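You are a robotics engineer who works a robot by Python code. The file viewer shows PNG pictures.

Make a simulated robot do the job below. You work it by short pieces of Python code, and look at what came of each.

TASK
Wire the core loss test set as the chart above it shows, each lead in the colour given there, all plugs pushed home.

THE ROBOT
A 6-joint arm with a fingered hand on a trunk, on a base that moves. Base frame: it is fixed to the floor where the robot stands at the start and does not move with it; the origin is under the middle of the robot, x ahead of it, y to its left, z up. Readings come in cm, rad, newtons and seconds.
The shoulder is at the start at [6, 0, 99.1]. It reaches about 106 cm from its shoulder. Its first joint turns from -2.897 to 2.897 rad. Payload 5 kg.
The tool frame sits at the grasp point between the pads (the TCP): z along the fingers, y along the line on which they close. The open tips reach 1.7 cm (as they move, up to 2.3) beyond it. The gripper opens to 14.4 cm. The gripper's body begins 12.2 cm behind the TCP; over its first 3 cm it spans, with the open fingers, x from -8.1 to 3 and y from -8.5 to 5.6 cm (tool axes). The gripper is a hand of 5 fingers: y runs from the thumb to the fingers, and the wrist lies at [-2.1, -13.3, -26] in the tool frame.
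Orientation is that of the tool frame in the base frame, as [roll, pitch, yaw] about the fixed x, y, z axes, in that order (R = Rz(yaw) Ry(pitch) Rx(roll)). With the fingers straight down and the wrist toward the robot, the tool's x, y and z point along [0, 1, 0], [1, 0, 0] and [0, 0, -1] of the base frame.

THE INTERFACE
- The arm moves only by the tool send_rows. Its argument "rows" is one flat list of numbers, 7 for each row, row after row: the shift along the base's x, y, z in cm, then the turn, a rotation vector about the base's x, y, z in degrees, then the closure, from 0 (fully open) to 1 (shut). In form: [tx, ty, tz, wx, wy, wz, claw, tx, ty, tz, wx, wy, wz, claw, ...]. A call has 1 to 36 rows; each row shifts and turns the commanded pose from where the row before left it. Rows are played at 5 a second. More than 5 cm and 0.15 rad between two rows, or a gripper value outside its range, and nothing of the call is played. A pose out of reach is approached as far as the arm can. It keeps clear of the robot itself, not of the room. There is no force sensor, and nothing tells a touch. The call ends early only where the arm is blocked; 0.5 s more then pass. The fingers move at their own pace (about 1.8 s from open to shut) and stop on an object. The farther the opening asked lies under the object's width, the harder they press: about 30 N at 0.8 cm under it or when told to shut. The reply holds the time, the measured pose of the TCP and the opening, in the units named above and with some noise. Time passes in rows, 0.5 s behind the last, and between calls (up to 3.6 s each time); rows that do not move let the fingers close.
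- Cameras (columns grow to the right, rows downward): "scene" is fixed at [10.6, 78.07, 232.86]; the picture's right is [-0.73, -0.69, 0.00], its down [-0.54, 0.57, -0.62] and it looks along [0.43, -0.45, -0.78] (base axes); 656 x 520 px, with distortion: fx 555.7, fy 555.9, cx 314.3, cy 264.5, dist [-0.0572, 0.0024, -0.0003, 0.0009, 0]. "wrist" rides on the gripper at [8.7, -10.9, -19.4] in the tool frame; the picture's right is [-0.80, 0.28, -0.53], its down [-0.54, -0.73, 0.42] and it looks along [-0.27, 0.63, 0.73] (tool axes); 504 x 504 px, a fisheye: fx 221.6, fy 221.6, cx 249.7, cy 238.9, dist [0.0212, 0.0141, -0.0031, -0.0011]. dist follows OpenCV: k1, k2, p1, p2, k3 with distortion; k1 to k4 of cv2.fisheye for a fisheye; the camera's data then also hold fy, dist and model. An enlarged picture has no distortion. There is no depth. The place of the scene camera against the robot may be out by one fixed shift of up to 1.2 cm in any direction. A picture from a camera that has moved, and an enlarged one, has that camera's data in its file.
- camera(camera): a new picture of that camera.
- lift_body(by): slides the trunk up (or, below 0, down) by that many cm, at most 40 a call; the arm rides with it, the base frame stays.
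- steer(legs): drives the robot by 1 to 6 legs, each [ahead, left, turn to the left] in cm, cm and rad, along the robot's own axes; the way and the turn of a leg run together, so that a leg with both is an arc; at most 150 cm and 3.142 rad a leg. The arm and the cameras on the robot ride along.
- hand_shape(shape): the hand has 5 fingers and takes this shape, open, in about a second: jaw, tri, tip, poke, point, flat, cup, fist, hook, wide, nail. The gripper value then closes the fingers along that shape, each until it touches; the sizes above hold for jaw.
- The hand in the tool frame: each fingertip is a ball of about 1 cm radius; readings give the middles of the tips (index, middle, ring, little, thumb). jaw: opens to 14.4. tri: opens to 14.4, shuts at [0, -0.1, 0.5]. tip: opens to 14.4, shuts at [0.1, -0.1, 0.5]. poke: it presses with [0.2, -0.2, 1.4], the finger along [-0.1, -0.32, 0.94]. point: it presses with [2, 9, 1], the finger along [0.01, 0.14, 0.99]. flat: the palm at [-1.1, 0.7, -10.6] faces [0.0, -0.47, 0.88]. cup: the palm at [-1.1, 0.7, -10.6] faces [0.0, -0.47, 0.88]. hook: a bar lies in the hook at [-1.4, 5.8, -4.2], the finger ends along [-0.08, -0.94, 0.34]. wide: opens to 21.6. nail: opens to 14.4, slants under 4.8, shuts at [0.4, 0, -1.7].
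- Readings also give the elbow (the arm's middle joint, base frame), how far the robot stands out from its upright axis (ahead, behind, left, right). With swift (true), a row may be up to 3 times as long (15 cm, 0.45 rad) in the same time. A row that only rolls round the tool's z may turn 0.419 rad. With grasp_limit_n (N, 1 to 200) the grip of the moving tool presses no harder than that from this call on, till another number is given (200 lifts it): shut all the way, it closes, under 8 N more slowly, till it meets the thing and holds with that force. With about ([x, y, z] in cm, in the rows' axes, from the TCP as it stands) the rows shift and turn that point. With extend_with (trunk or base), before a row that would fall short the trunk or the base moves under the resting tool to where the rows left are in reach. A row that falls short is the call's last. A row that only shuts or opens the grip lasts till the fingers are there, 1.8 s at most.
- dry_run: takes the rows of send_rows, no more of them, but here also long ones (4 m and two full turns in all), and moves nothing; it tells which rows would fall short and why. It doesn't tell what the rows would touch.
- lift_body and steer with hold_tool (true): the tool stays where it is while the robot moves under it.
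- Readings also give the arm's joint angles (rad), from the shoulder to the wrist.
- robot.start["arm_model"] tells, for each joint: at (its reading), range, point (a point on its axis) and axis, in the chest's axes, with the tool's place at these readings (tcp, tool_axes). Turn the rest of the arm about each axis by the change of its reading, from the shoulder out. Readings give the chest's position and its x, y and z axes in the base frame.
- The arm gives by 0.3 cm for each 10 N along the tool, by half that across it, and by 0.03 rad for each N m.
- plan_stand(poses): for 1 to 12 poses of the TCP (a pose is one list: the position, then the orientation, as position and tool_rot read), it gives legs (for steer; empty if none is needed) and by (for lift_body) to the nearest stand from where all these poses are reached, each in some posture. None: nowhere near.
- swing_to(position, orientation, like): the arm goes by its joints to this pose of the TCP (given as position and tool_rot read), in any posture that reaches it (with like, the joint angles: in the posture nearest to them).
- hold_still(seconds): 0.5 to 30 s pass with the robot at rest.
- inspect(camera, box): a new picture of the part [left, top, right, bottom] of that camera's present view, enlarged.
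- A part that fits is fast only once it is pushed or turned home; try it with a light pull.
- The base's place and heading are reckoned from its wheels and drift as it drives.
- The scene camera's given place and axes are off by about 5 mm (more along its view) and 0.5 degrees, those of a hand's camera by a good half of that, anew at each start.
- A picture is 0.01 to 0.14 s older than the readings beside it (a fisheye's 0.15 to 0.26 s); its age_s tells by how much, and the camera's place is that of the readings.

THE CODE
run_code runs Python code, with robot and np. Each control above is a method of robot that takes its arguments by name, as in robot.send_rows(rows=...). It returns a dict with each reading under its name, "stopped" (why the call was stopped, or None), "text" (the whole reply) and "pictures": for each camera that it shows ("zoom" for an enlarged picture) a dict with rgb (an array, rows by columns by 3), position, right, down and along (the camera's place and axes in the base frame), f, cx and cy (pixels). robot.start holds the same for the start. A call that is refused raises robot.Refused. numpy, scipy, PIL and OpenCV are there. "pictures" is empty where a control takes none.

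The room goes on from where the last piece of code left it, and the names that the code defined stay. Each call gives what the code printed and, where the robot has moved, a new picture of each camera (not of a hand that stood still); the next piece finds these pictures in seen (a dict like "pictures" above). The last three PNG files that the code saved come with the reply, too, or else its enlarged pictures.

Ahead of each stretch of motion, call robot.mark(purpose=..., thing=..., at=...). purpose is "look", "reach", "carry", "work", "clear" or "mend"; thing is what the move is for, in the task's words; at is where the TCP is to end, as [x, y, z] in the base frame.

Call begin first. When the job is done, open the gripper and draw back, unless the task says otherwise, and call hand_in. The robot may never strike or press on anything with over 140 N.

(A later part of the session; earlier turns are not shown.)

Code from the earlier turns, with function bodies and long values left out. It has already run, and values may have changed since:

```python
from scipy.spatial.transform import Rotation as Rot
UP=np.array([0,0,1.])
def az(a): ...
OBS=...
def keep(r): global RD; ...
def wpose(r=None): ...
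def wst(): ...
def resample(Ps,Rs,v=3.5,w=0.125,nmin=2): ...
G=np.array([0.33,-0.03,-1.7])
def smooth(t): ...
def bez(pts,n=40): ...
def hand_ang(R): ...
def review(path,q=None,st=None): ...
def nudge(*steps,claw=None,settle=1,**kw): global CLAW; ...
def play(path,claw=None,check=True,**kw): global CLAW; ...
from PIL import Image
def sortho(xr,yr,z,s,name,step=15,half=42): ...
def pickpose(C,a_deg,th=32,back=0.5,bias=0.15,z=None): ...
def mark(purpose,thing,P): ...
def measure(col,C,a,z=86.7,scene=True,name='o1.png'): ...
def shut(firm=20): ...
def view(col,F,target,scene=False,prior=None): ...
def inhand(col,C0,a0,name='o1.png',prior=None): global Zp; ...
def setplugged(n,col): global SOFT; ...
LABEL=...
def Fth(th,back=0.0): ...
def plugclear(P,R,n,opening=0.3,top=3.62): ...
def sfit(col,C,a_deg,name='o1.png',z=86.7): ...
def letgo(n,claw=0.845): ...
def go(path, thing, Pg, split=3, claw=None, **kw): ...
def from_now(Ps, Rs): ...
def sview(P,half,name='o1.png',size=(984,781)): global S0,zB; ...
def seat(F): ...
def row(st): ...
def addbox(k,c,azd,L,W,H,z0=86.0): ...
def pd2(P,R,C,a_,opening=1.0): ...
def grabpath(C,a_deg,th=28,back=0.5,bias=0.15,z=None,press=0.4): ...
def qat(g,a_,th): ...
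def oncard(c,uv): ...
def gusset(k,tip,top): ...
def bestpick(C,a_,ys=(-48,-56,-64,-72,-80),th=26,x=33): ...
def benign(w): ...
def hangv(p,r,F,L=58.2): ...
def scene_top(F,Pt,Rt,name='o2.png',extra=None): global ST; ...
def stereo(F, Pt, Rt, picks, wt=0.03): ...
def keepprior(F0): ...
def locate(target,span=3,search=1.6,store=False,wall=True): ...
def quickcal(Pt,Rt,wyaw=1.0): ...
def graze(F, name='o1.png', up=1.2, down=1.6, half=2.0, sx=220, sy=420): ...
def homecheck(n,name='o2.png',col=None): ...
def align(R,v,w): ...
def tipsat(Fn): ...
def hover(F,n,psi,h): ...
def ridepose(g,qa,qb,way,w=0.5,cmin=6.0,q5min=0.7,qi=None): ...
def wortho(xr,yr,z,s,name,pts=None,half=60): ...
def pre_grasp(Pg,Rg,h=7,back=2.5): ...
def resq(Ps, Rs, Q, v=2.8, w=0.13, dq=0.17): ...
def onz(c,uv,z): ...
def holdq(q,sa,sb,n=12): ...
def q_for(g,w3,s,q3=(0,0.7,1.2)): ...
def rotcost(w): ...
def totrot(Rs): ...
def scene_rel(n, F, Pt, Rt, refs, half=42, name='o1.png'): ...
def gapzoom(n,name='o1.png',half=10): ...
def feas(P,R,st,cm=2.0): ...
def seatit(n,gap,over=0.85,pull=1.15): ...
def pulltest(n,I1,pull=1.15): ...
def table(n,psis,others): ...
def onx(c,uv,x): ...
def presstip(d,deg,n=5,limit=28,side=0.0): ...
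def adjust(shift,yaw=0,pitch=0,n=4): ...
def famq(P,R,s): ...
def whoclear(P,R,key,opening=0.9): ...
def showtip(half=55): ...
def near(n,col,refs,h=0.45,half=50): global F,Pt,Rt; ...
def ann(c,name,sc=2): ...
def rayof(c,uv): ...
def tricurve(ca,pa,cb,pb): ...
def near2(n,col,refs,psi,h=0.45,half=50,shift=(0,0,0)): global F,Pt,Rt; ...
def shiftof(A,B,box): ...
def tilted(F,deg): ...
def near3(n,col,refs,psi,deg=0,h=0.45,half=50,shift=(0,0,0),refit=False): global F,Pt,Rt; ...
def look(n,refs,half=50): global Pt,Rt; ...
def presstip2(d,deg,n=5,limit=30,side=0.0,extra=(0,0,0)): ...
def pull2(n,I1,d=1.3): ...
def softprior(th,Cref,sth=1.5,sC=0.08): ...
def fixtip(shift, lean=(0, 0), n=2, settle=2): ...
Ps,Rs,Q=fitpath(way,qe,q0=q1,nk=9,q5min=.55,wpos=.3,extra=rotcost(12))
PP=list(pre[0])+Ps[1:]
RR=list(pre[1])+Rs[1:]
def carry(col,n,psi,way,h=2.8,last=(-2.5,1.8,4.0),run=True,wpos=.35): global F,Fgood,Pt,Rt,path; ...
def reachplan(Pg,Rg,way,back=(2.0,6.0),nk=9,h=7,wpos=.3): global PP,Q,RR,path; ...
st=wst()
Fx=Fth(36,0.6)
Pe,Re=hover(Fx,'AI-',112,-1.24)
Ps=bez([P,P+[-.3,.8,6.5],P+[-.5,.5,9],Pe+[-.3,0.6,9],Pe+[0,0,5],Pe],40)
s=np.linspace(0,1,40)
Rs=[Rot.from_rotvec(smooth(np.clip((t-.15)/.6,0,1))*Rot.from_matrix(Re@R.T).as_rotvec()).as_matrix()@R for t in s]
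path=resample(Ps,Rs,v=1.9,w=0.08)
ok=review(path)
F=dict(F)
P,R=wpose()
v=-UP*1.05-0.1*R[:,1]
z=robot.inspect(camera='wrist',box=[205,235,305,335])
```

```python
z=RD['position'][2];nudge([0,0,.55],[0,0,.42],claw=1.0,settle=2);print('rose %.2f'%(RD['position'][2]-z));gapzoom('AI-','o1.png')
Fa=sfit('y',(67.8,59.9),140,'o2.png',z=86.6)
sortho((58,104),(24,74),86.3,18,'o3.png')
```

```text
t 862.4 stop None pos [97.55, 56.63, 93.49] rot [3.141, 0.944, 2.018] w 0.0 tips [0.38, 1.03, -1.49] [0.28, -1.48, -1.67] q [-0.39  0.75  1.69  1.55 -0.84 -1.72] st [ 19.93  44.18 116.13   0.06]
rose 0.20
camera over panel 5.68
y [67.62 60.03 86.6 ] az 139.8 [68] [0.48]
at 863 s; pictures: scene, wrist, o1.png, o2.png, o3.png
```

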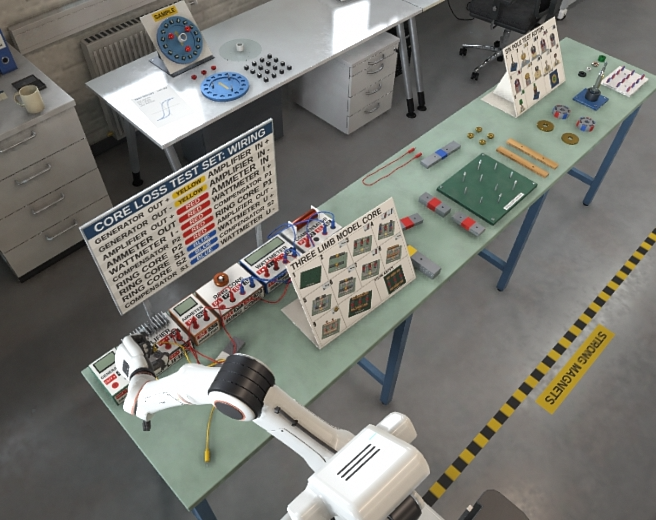

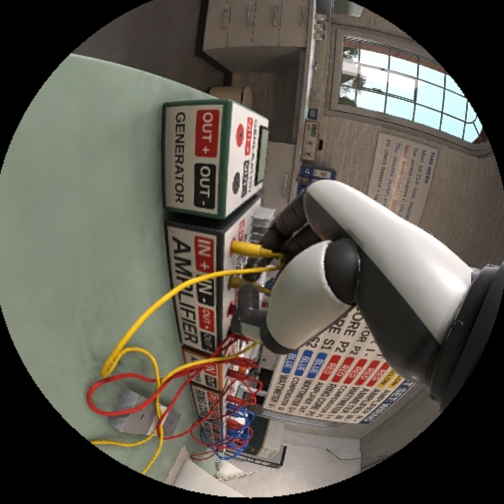

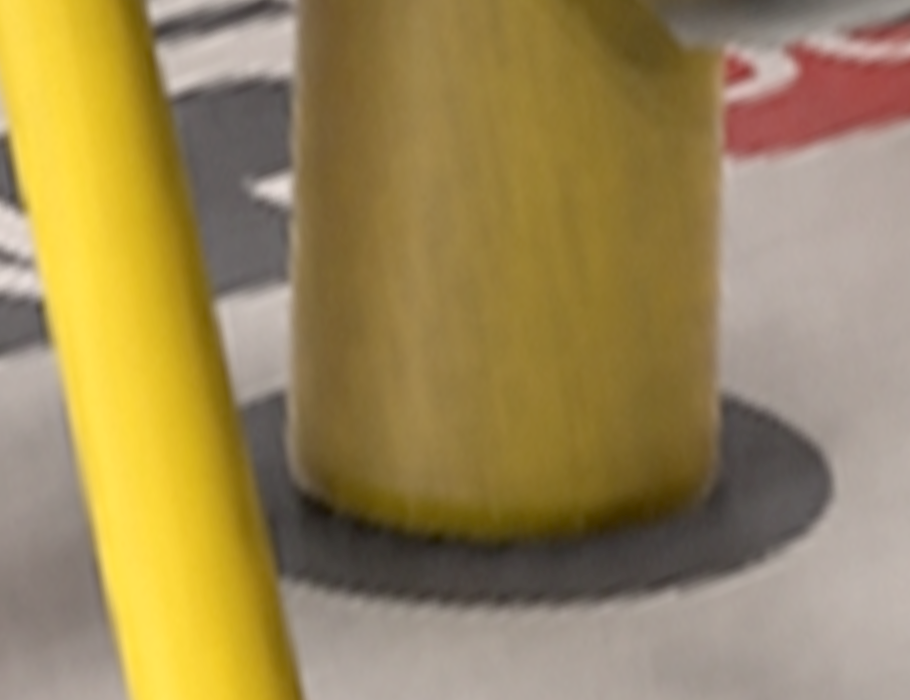

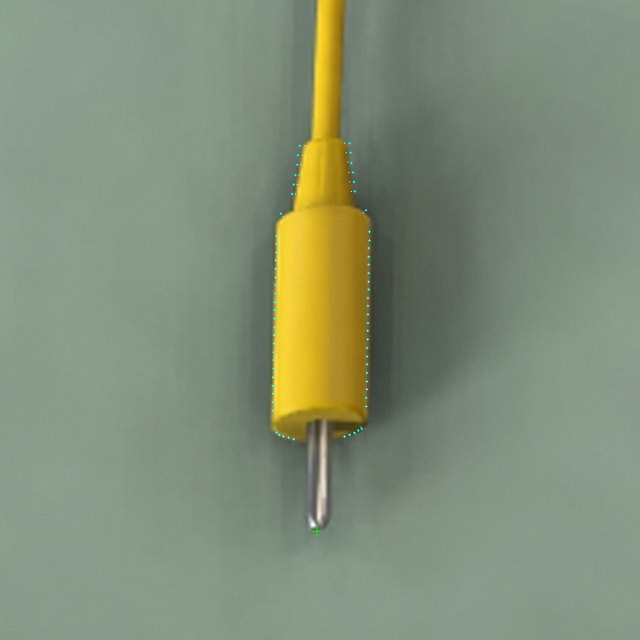

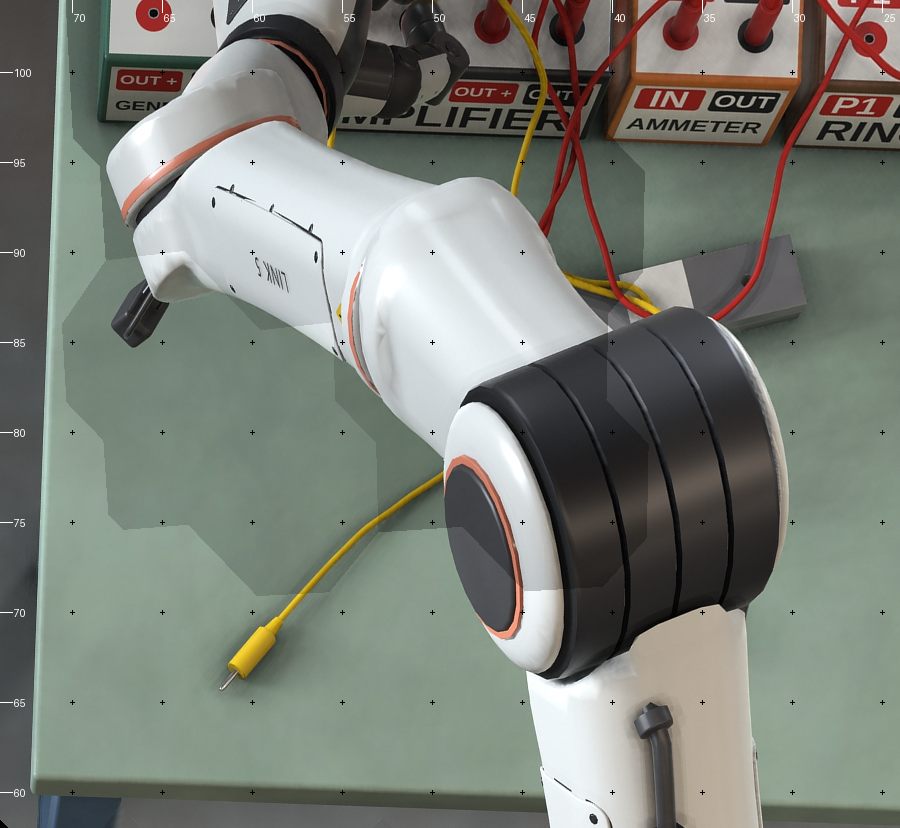

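```python
Cg=np.array([67.62,60.03,86.5]);ag=139.8
Pg,Rg=pickpose(Cg,ag,30,0.6,0.1);print(famq(Pg,Rg,wst()),OBS['endframe'])
ok=reachplan(Pg,Rg,[[-4,1,3],[84,57,104],[73,58,100]],back=(0.8,6.0))
if ok:
    nudge([0,0,-.25],claw=1.0,settle=0);letgo('AI-')
    path=resq(*from_now(PP,RR),Q,v=3.0,dq=.19)
    go(path,'free plug of the yellow lead from '+LABEL['AI-'],Pg,claw=0.845)
    Fm=measure('y',Cg,az(ag),86.5,scene=False,name='o1.png')
    Image.fromarray(np.hstack([np.array(homecheck(n,None)) for n in ('AI+','AI-')])).resize((1400,700)).save('o2.png');sortho((58,104),(24,74),86.3,18,'o3.png')
```

```text
[([-1.64, -1.02, 1.59], 0.43, 3.5)] (array([62.5, 63.5, 10. ]), array([[1., 0., 0.],
       [0., 1., 0.],
       [0., 0., 1.]]), array([47.,  6., 74.]))
cost 23.8 pos err 0.3
27
ok True 27 / 27 qend [ 0.09  0.44  2.12 -1.74 -1.11  1.81] min|q5| 0.54 maxstep [0.03 0.08 0.09 0.17 0.08 0.17] lim 0.15 {'boxes': 1.7, 'bench': 7.3, 'sink': 2.2, 'pAO+': 2.6, 'pAO-': 6.1, 'pAI-': -0.3, 'pAI+': -0.4}
[[ 98.9  52.6  94.8]
 [ 97.9  53.3 100.8]
 [ 94.5  54.2 103.1]
 [ 90.5  55.4 104. ]
 [ 86.1  56.5 104. ]
 [ 81.5  57.3 103.4]
 [ 77.   57.8 102. ]
 [ 72.5  58.1  99.2]
 [ 69.7  58.5  95.4]]
t 863.3 stop None pos [97.54, 56.65, 93.51] rot [3.138, 0.944, 2.018] w 0.0 tips [0.38, 1.11, -1.36] [0.28, -1.48, -1.67] q [-0.39  0.75  1.69  1.54 -0.85 -1.72] st [ 19.9   44.17 116.15   0.06]
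t 864.6 stop None pos [97.6, 56.71, 93.49] rot [3.138, 0.94, 2.018] w 2.38 tips [0.5, 2.19, -1.58] [0.27, -2.32, -1.69] q [-0.39  0.75  1.69  1.54 -0.84 -1.72] st [ 19.94  44.23 116.09   0.06]
t 870.7 stop None pos [66.21, 62.44, 92.91] rot [3.142, -0.52, 2.505] w 2.25 tips [0.5, 2.19, -1.58] [0.27, -2.32, -1.69] q [ 0.09  0.44  2.12 -1.74 -1.1   1.81] st [ 19.85  44.1  116.01   0.06]
  err [-0.08 -0.12 -0.01] [-2. -2.  1.] rows 28
y C [67.58 59.81 86.5 ] a [-0.76  0.65  0.  ] az 139.8 [34] [0.46]
at 871 s; pictures: scene, wrist, o1.png, o2.png, o3.png
```

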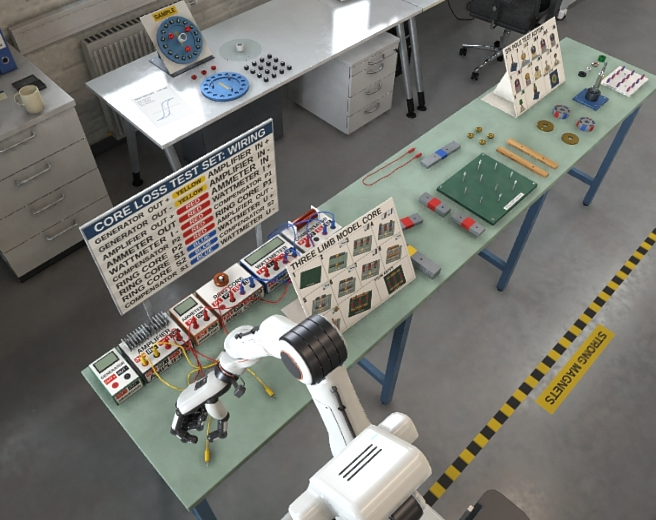

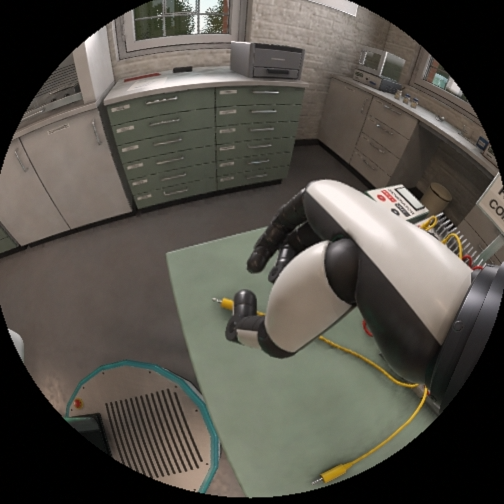

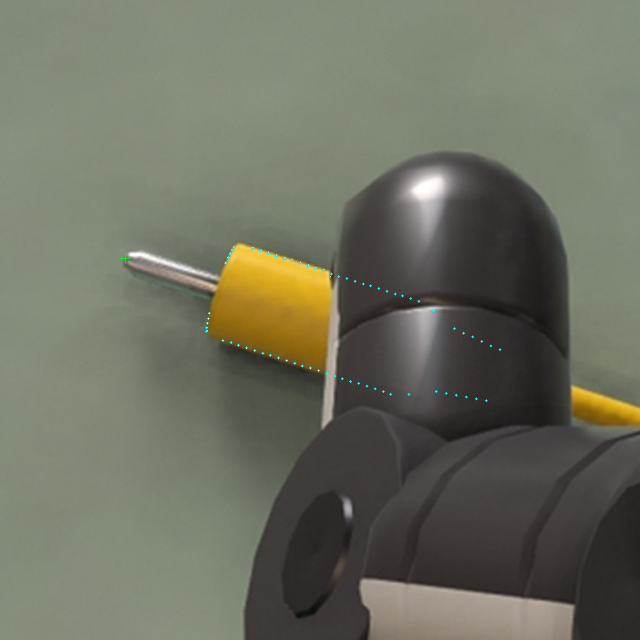

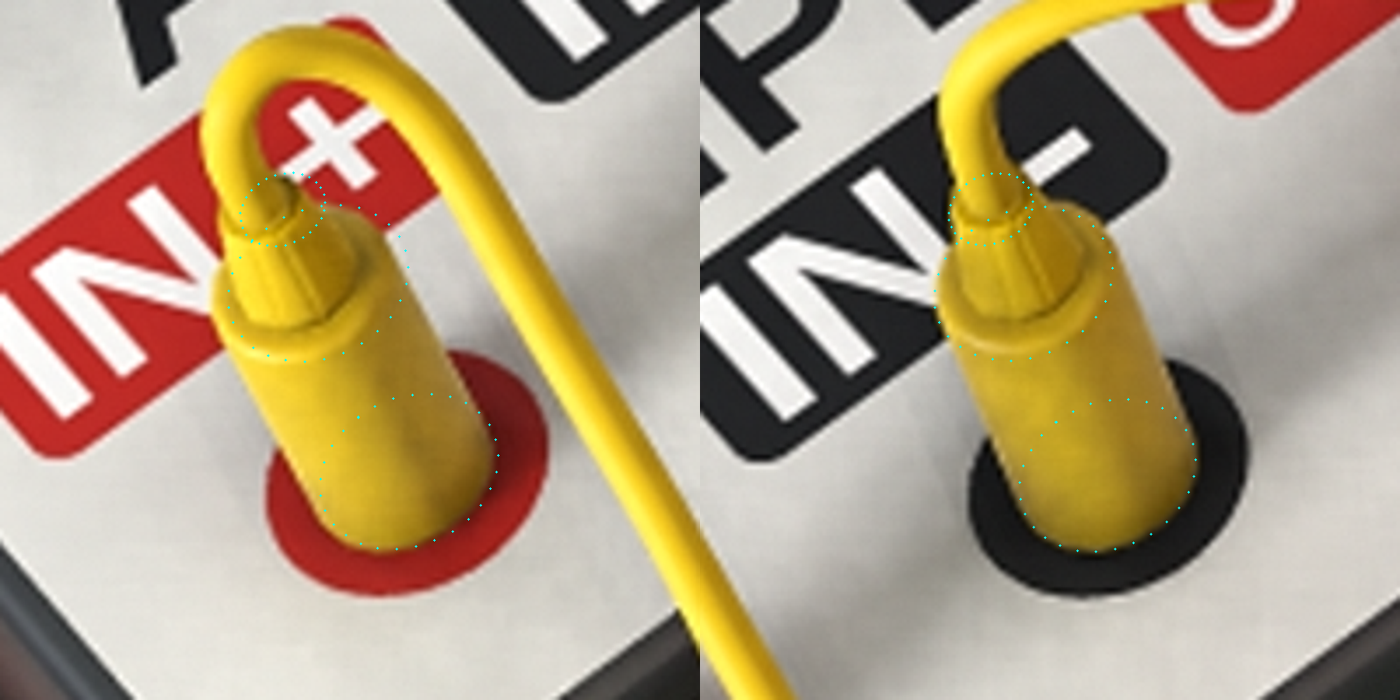

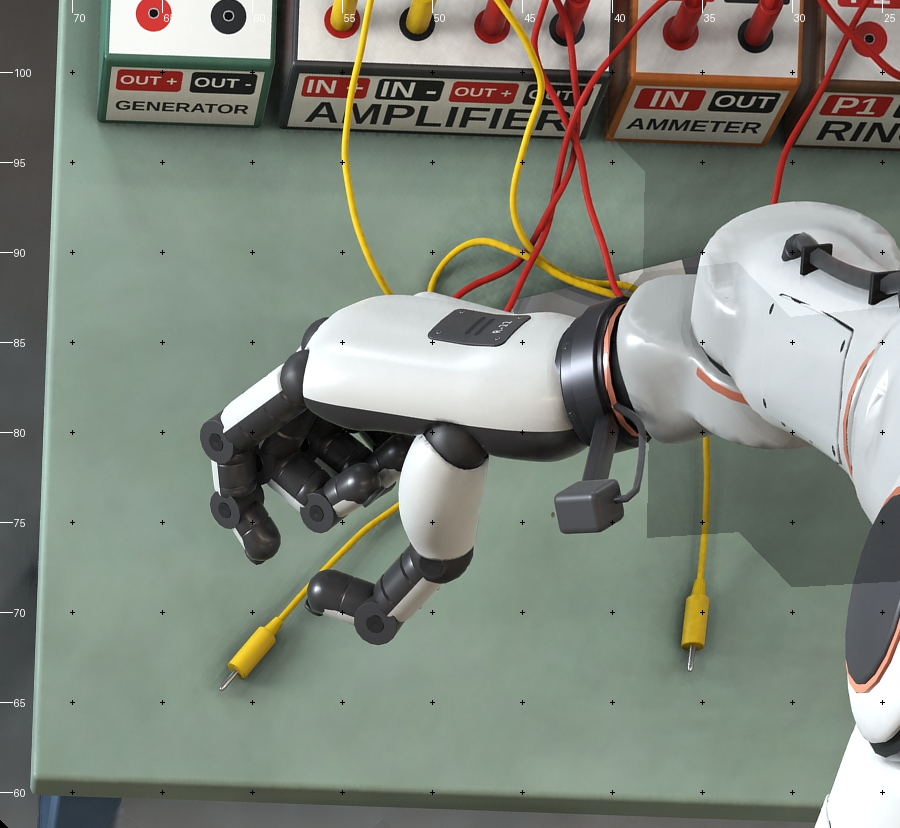

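```python
Cg=np.array([67.59,59.86,86.5])
path=grabpath(Cg,139,30,0.65,0.1,press=0.55);ok=review(path)
if ok:
    play(path,0.845);shut(15)
    mark('carry','yellow plug for '+LABEL['G-'],hover(Fth(25,.1),'G-',118,2.6)[0])
    nudge(*[[0,0,.8]]*4,claw=1.0)
    F=inhand('y',Fth(28,.15)['C'],Fth(28,.15)['a']);seat(F)
    ok=carry('y','G-',118,[[73,60,96],[85,63,101.5]],last=(-2.8,1.2,3.8))
```

```text
ok True 7 / 7 qend [ 0.08  0.6   2.13 -1.62 -1.01  1.58] min|q5| 1.01 maxstep [0.   0.04 0.01 0.03 0.02 0.05] lim 0.42 {'bench': -0.3, 'bar': 7.6, 'leg': 4.1, 'endframe': 3.3, 'top': 1.8}
t 872.4 stop None pos [65.06, 63.13, 85.5] rot [-3.138, -0.522, 2.491] w 2.26 tips [0.38, 2.07, -1.66] [0.35, -2.29, -1.85] q [ 0.07  0.6   2.14 -1.63 -1.01  1.58] st [ 19.82  44.08 116.02   0.06]
  err [-0.04 -0.13  0.13] [-3.  1.  2.] rows 7
t 873.1 stop None pos [65.1, 63.14, 85.46] rot [-3.138, -0.522, 2.491] w 1.43 tips [0.46, 1.61, -1.67] [0.39, -1.79, -1.77] q [ 0.07  0.6   2.14 -1.63 -1.    1.58] st [ 19.83  44.09 116.01   0.06]
t 874.2 stop None pos [65.08, 63.22, 85.37] rot [-3.138, -0.522, 2.491] w 0.66 tips [0.53, 1.25, -1.69] [0.31, -1.43, -1.95] q [ 0.07  0.6   2.14 -1.63 -1.    1.58] st [ 19.85  44.09 116.01   0.06]
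t 875.6 stop None pos [64.9, 63.35, 88.61] rot [-3.138, -0.522, 2.491] w 0.41 tips [0.45, 1.13, -1.55] [0.29, -1.52, -1.87] q [ 0.07  0.52  2.15 -1.67 -1.03  1.67] st [ 19.86  44.1  116.01   0.06]
C [ 0.6  -0.1  -0.77] a [ 0.9  -0.03  0.43] theta 25.7 tip [ 3.07 -0.17  0.42] rms 0.26 {'side': 27, 'rel': 11, 'pin': 14, 'tip': 1, 'front': 18, 'frontp': 11, 'rear': 1, 'rearin': 8} [ 5.4  -1.63  1.9  -0.1 ]
tips along/perp (index, thumb) [-0.5, 0.63, -0.72, 0.85]
cost 24.8 pos err 0.2
24
ok True 24 / 24 qend [-0.57  0.82  1.58  1.61 -1.1  -1.75] min|q5| 0.54 maxstep [0.04 0.1  0.1  0.17 0.1  0.17] lim 0.15 {'boxes': 5.0, 'bench': 3.3, 'leg': 6.6, 'endframe': 6.2, 'top': 5.3, 'pAI-': 7.8, 'pAI+': 4.4}
[68.1 59.5 90.5] [-0.77  0.64  0.05] [-0.35  0.32 -0.88]
[71.3 59.8 94.3] [-0.67  0.7  -0.23] [-0.03  0.26 -0.96]
[75.4 60.7 97.5] [-0.52  0.71 -0.47] [ 0.24  0.15 -0.96]
[79.6 61.8 99.7] [-0.38  0.68 -0.63] [ 0.41  0.02 -0.91]
[ 84.4  62.9 101.3] [-0.25  0.61 -0.75] [ 0.52 -0.11 -0.84]
[ 89.7  63.7 102.4] [-0.12  0.5  -0.86] [ 0.59 -0.28 -0.76]
[ 95.1  64.  102.3] [-0.01  0.31 -0.95] [ 0.59 -0.51 -0.63]
[98.7 63.1 99.1] [ 0.03  0.03 -1.  ] [ 0.48 -0.76 -0.44]
at 876 s; pictures: scene, wrist, o1.png
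```

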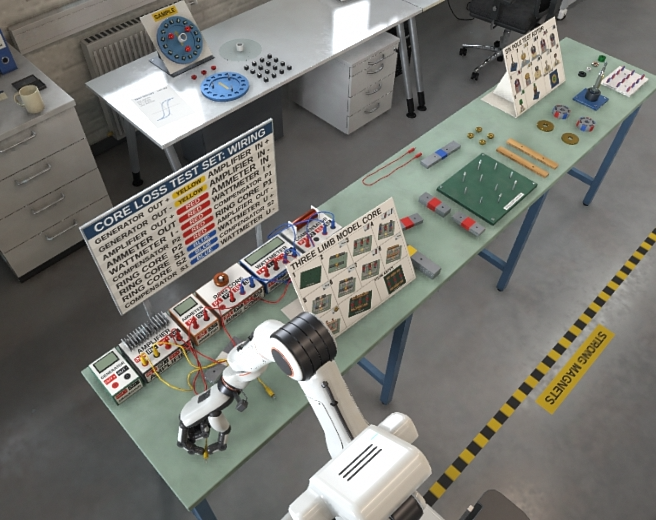

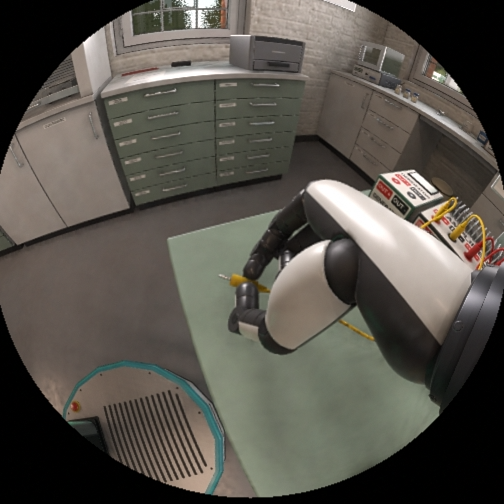

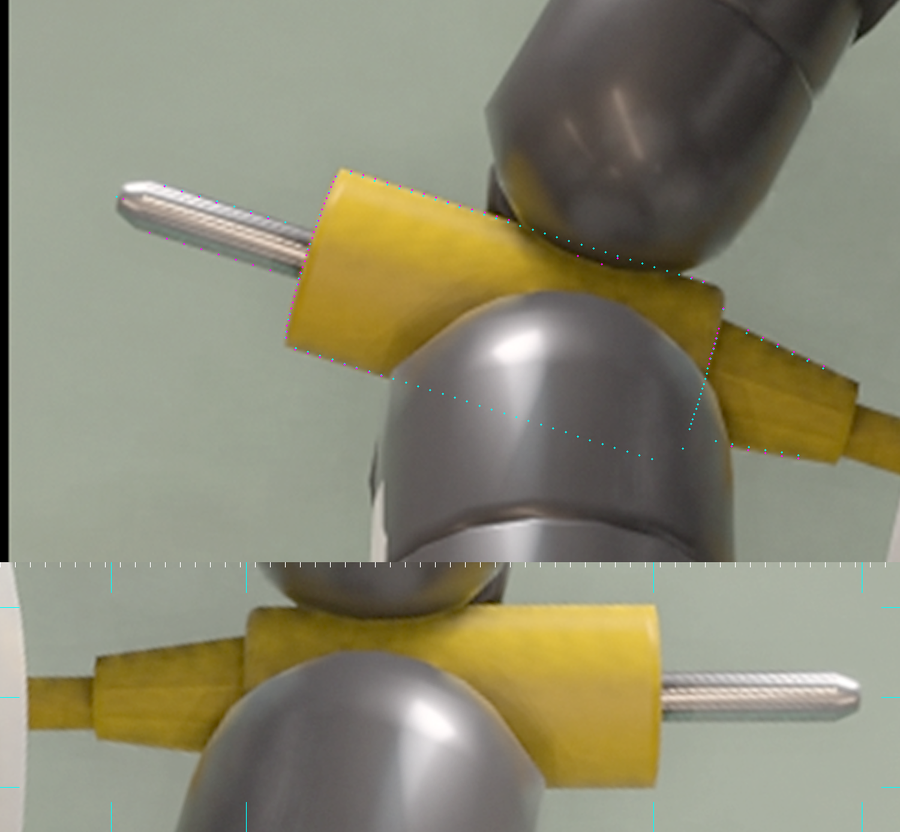

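```python
if ok:
    play(path+[path[-1]],1.0)
    F,Pt,Rt=view('y',F,'G-',True)
    sview(np.array([90,50,90]),70,'o3.png')
```

```text
t 881.5 stop None pos [97.4, 66.88, 97.76] rot [3.079, 1.166, 2.069] w 0.26 tips [0.44, 1.1, -1.55] [0.4, -1.29, -1.84] q [-0.57  0.82  1.58  1.6  -1.09 -1.75] st [ 19.9   44.22 116.09   0.06]
  err [ 0.13 -0.02 -0.05] [-2.  1.  2.] rows 25
C [ 0.61 -0.06 -0.71] a [ 0.93 -0.    0.36] theta 21.3 tip [ 3.17 -0.07  0.29] rms 0.27 {'side': 26, 'rel': 9, 'pin': 13, 'tip': 1, 'front': 18, 'frontp': 11, 'rear': 0, 'rearin': 3} [2.61 1.32 1.88 0.09]
too few sockets ['G+', 'G-']
wall fails operands could not be broadcast together with shapes (0,) (3,) 
by readings
tip-socket [0.14 0.17 2.72] tilt 2.4
  along view 0.02 across 0.22 axis [ 0.01  0.04 -1.  ]
at 882 s; pictures: scene, wrist, o1.png, o2.png, o3.png
```

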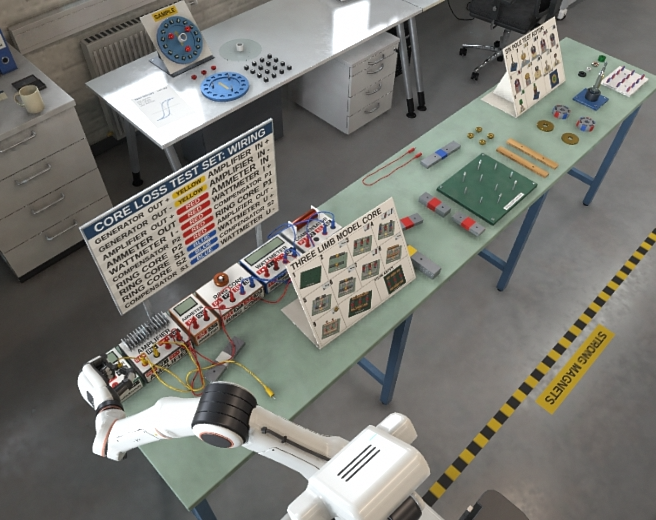

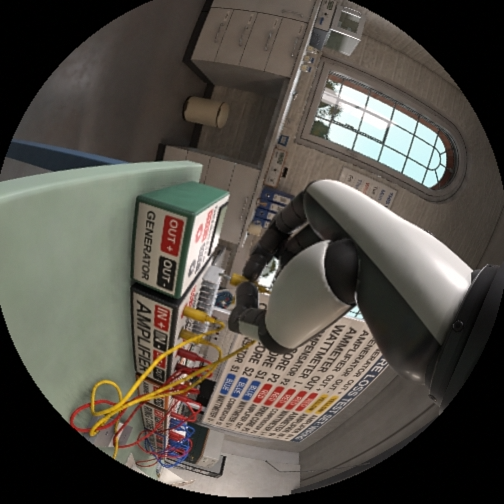

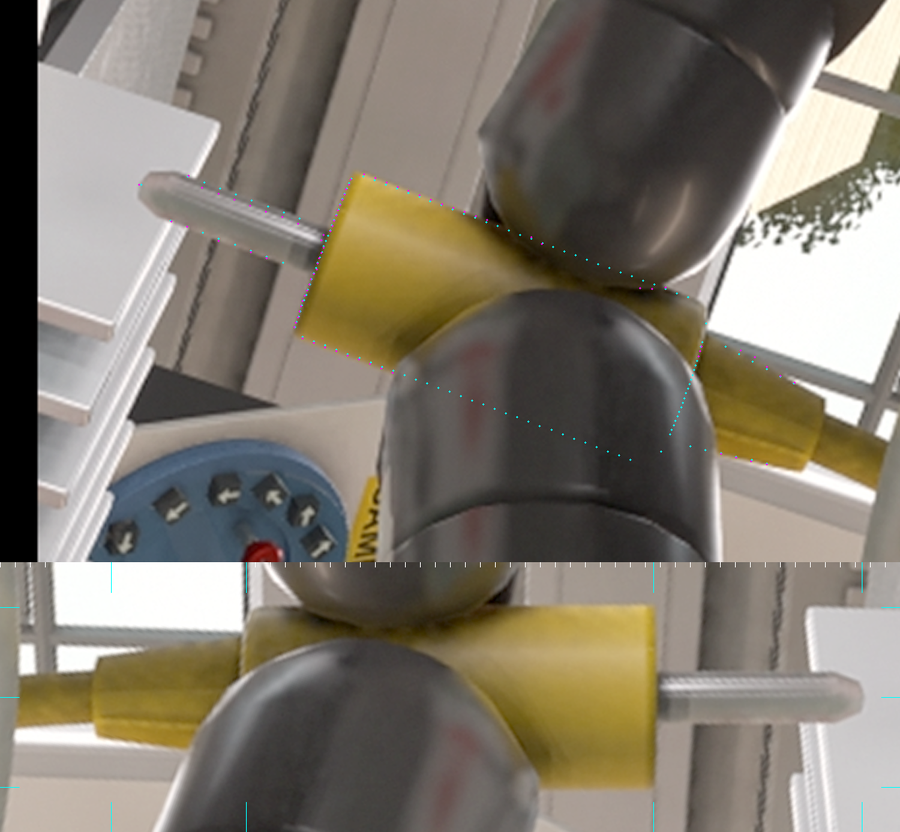

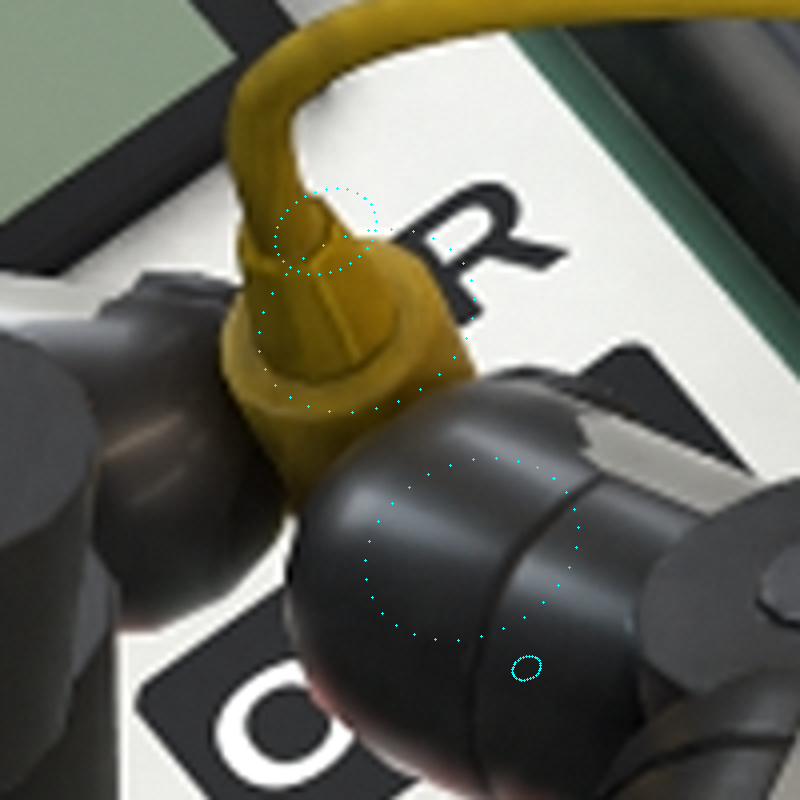

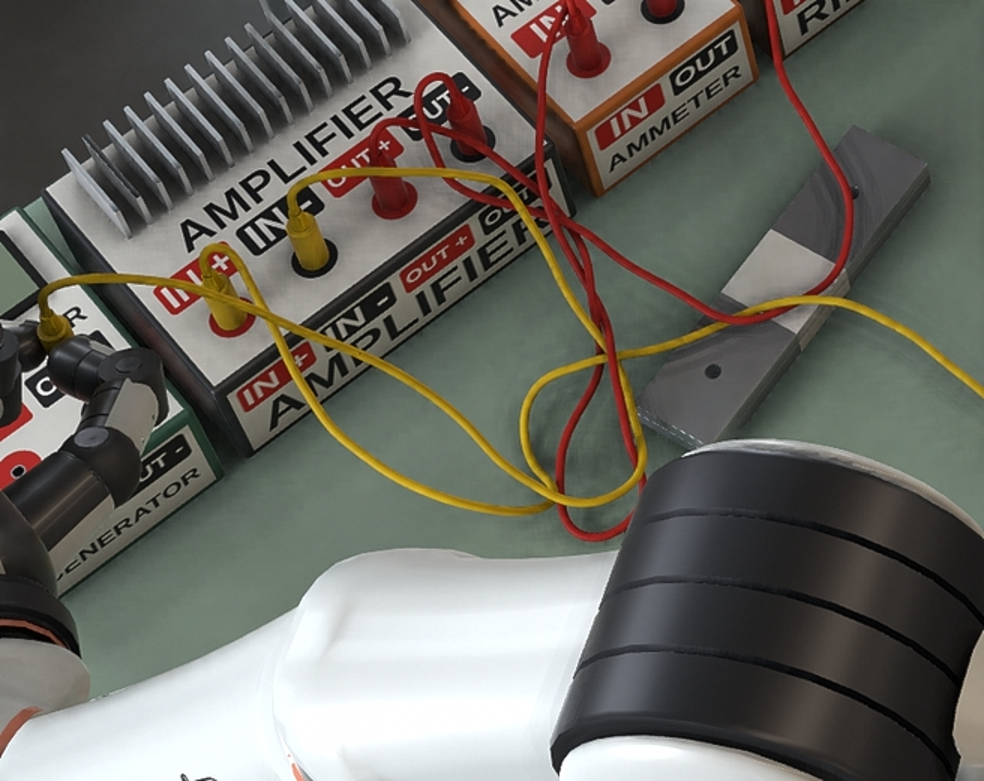

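```python
Fn=near3('G-','y',['G+'],118,1.0,0.45,refit=True,shift=(-0.08,-0.15,0))
```

```text
t 883.0 stop None pos [97.42, 66.71, 95.44] rot [3.115, 1.18, 2.103] w 0.26 tips [0.44, 1.1, -1.55] [0.4, -1.29, -1.84] q [-0.57  0.87  1.57  1.59 -1.11 -1.73] st [ 19.9   44.22 116.09   0.06]
  err [ 0.19  0.07 -0.06] [ 4. -6.  3.] rows 6
C [ 0.6  -0.05 -0.67] a [ 0.94 -0.02  0.35] theta 20.6 tip [ 3.17 -0.1   0.29] rms 0.24 {'side': 28, 'rel': 10, 'pin': 16, 'tip': 1, 'front': 18, 'frontp': 11, 'rear': 1, 'rearin': 2} [4.41 2.79 1.82 0.05]
tip-socket [ 0.11 -0.09  0.38] tilt 1.9
G+ [-0.18 -0.55] 36 0.03
px/cm 149 right [-0.72 -0.69  0.  ]
picture right = world [-0.56 -0.83 -0.01]
at 883 s; pictures: scene, wrist, o1.png, o2.png
```

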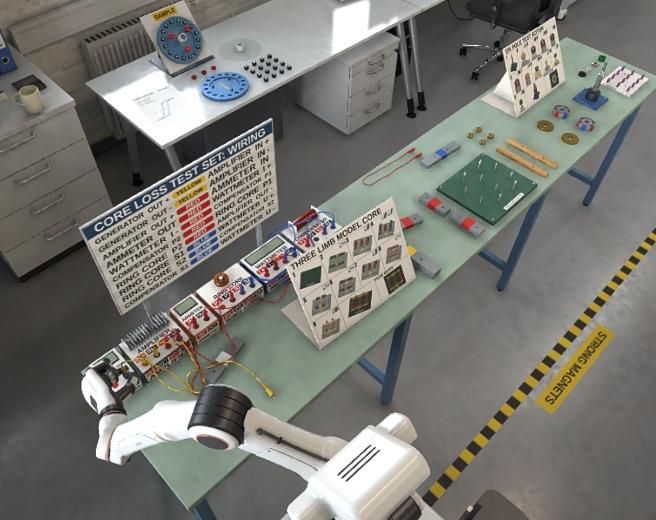

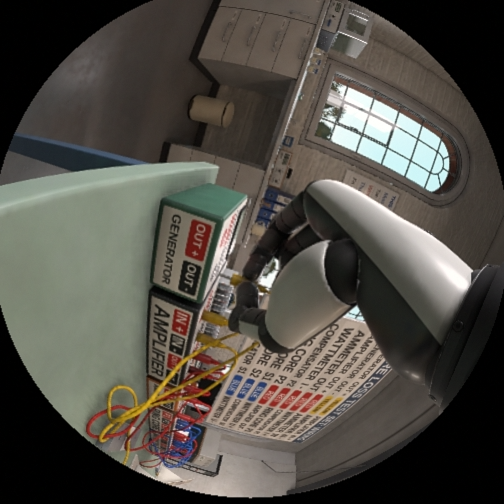

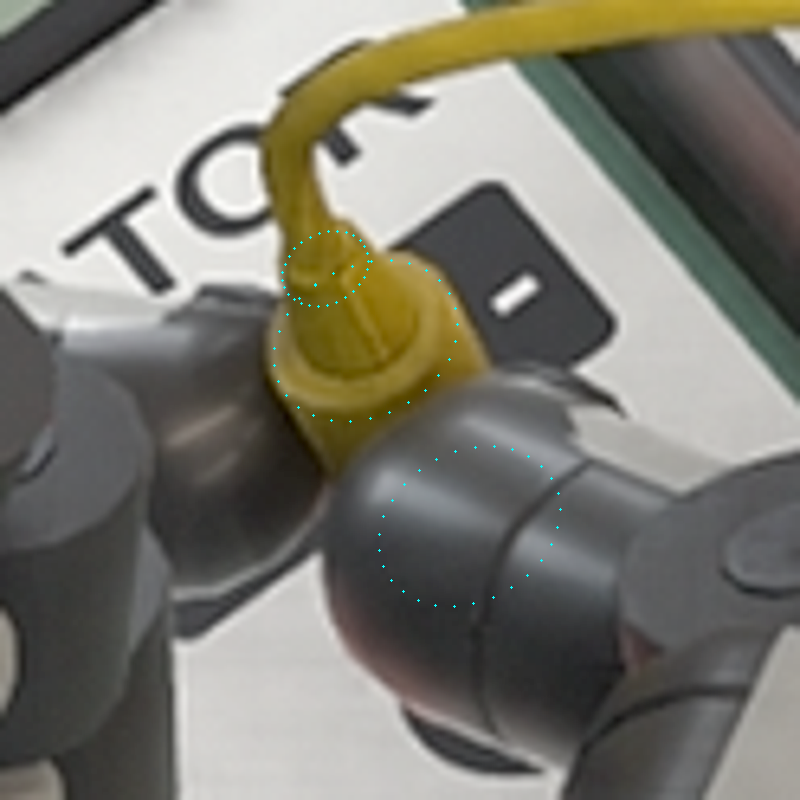

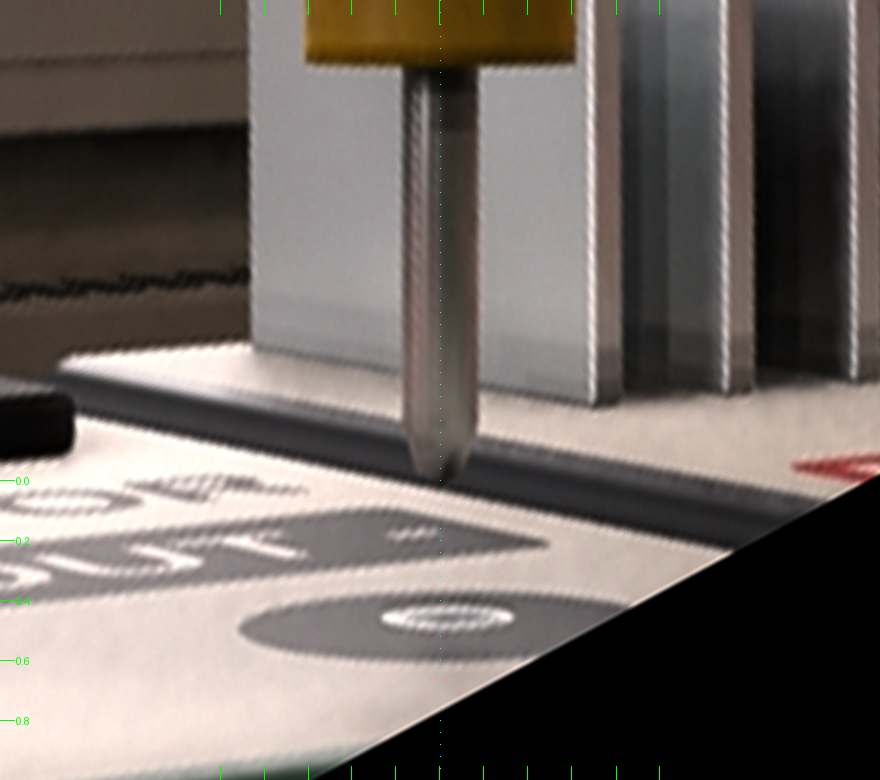

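```python
mark('work','yellow plug into '+LABEL['G-'],wpose()[0]-UP*1.9)
nudge([0.04,-0.065,-.17],[0,0,-.24],[0,0,-.28],[0,0,-.28],[0,0,-.28],claw=1.0,settle=2)
graze(F,'o1.png',up=2.2,down=0.3,sy=300);homecheck('G-','o2.png')
```

```text
t 884.7 stop None pos [97.43, 66.36, 94.33] rot [3.115, 1.18, 2.103] w 0.26 tips [0.44, 1.1, -1.55] [0.39, -1.31, -1.77] q [-0.57  0.89  1.57  1.57 -1.11 -1.7 ] st [ 19.88  44.22 116.09   0.06]
picture right = world [-0.56 -0.83 -0.01]
at 885 s; pictures: scene, wrist, o1.png, o2.png
```

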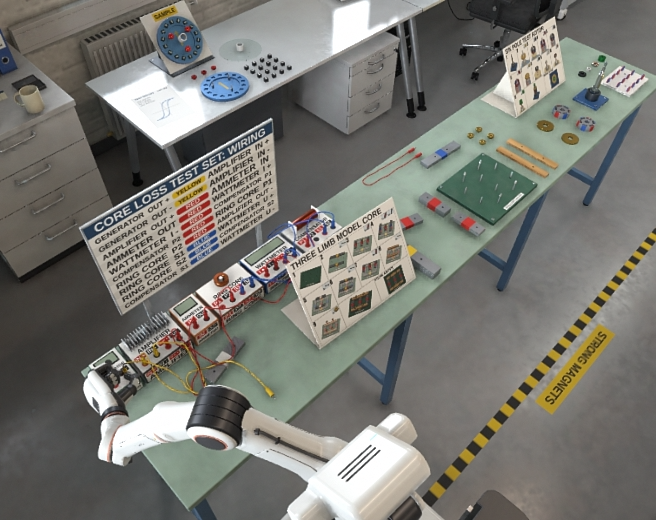

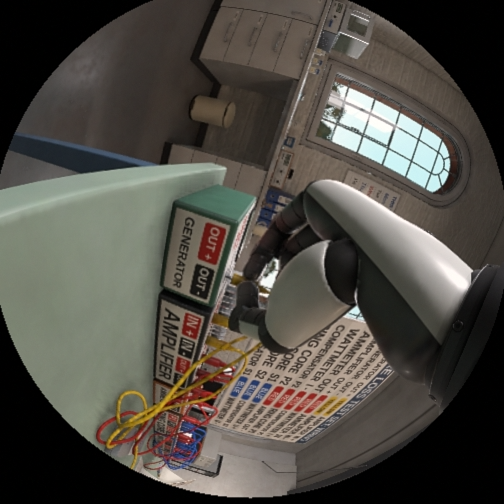

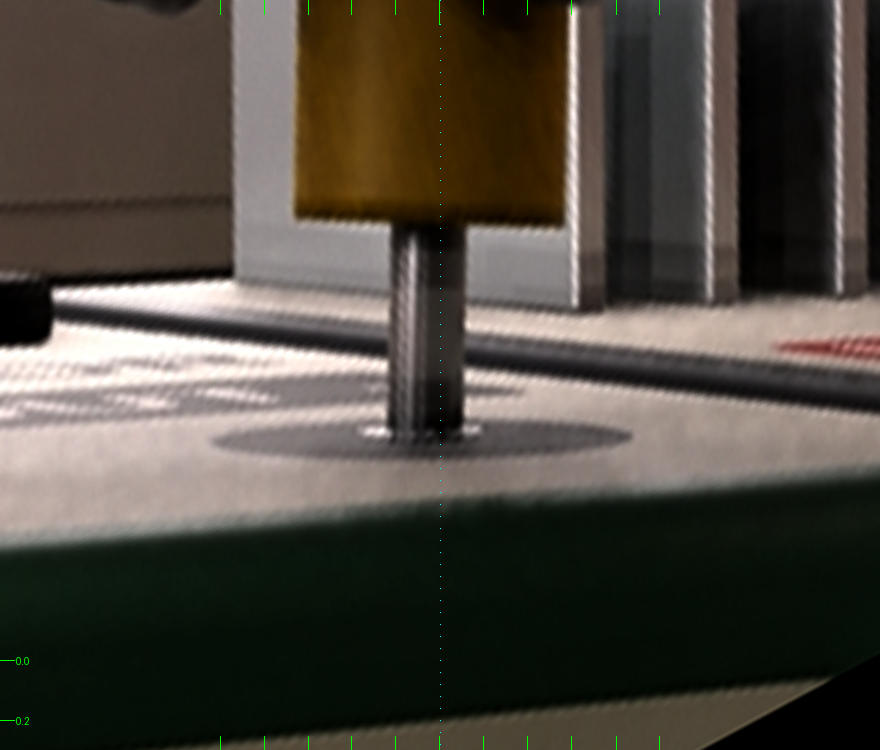

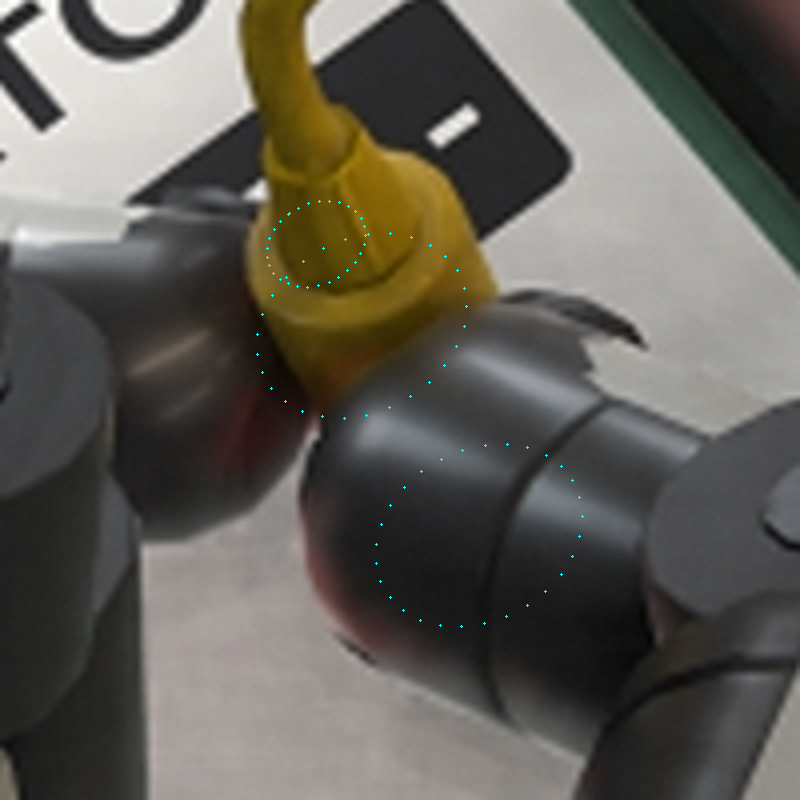

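```python
presstip2(0.71+1.0,0.01,side=-0.08,extra=(-0.04,0.13,0))
I1=homecheck('G-','o2.png');gapzoom('G-','o1.png')
```

```text
t 886.3 stop None pos [97.24, 66.76, 93.38] rot [3.098, 1.183, 2.088] w 0.09 tips [0.35, 1.2, -1.41] [0.12, -1.31, -1.76] q [-0.57  0.92  1.55  1.57 -1.13 -1.68] st [ 19.87  44.2  116.2    0.06]
camera over panel 0.40
at 886 s; pictures: scene, wrist, o2.png, o1.png
```

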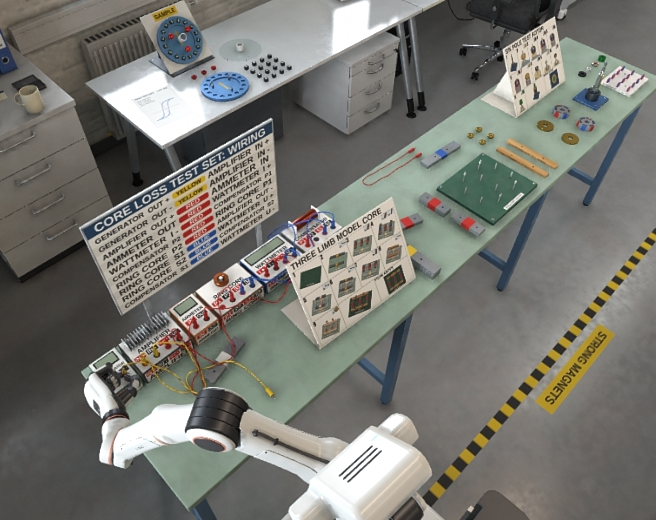

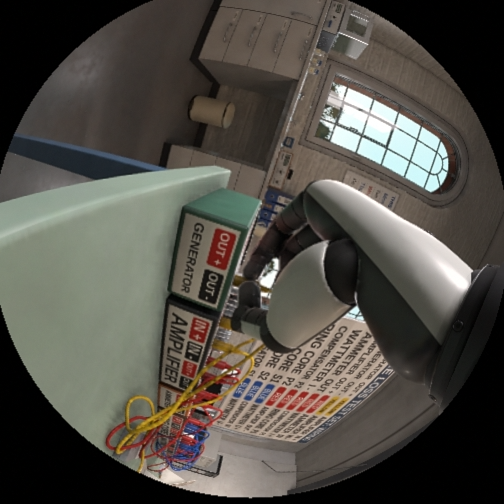

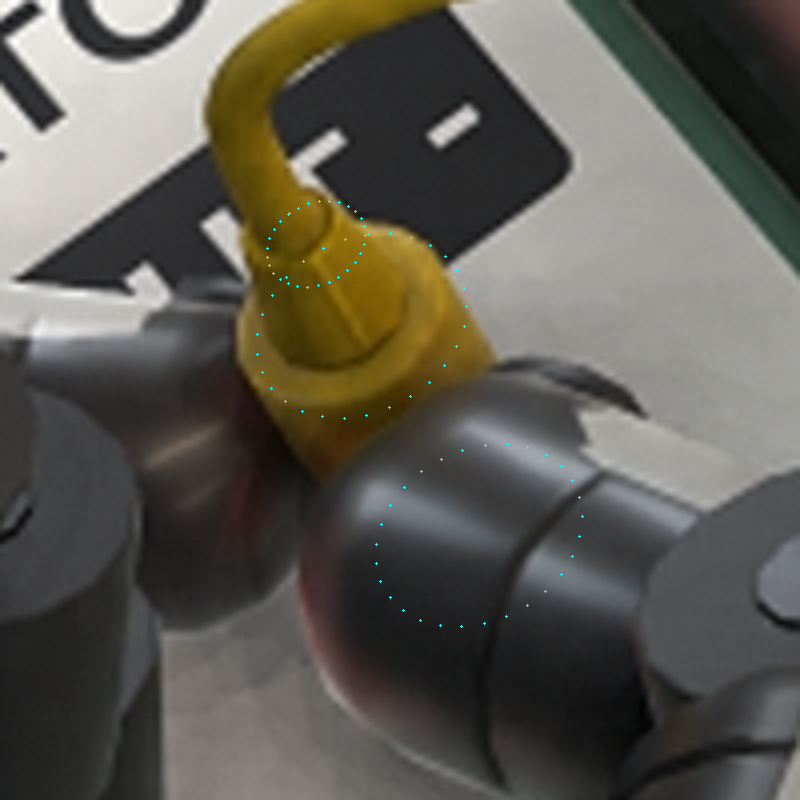

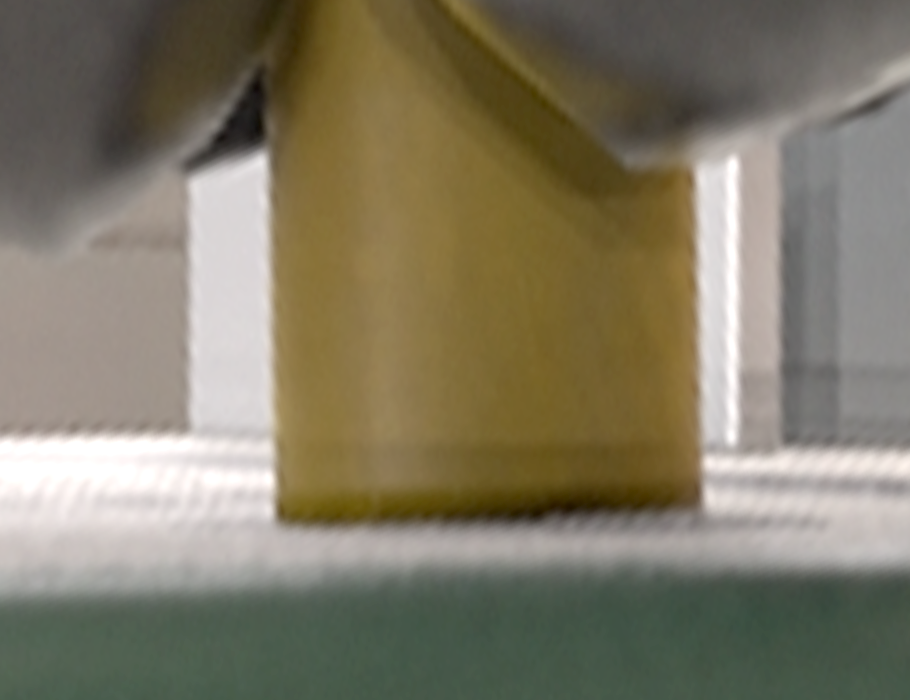

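```python
def lightpull(n,d):
    z=RD['position'][2];nudge([0,0,d*.57],[0,0,d*.43],claw=1.0,settle=2);print('rose %.2f'%(RD['position'][2]-z));gapzoom(n,'o1.png')
lightpull('G-',1.3)
Fc=sfit('y',(69.5,35.6),176,'o2.png',z=86.6)
sortho((58,104),(24,74),86.3,18,'o3.png')
```

```text
t 887.1 stop None pos [97.31, 66.67, 93.41] rot [3.114, 1.177, 2.102] w 0.01 tips [0.35, 1.2, -1.41] [0.25, -1.17, -1.73] q [-0.57  0.9   1.57  1.57 -1.12 -1.69] st [ 19.92  44.27 116.22   0.06]
rose 0.03
camera over panel 0.63
y [69.29 35.56 86.6 ] az 173.5 [65] [0.77]
at 887 s; pictures: scene, wrist, o1.png, o2.png, o3.png
```

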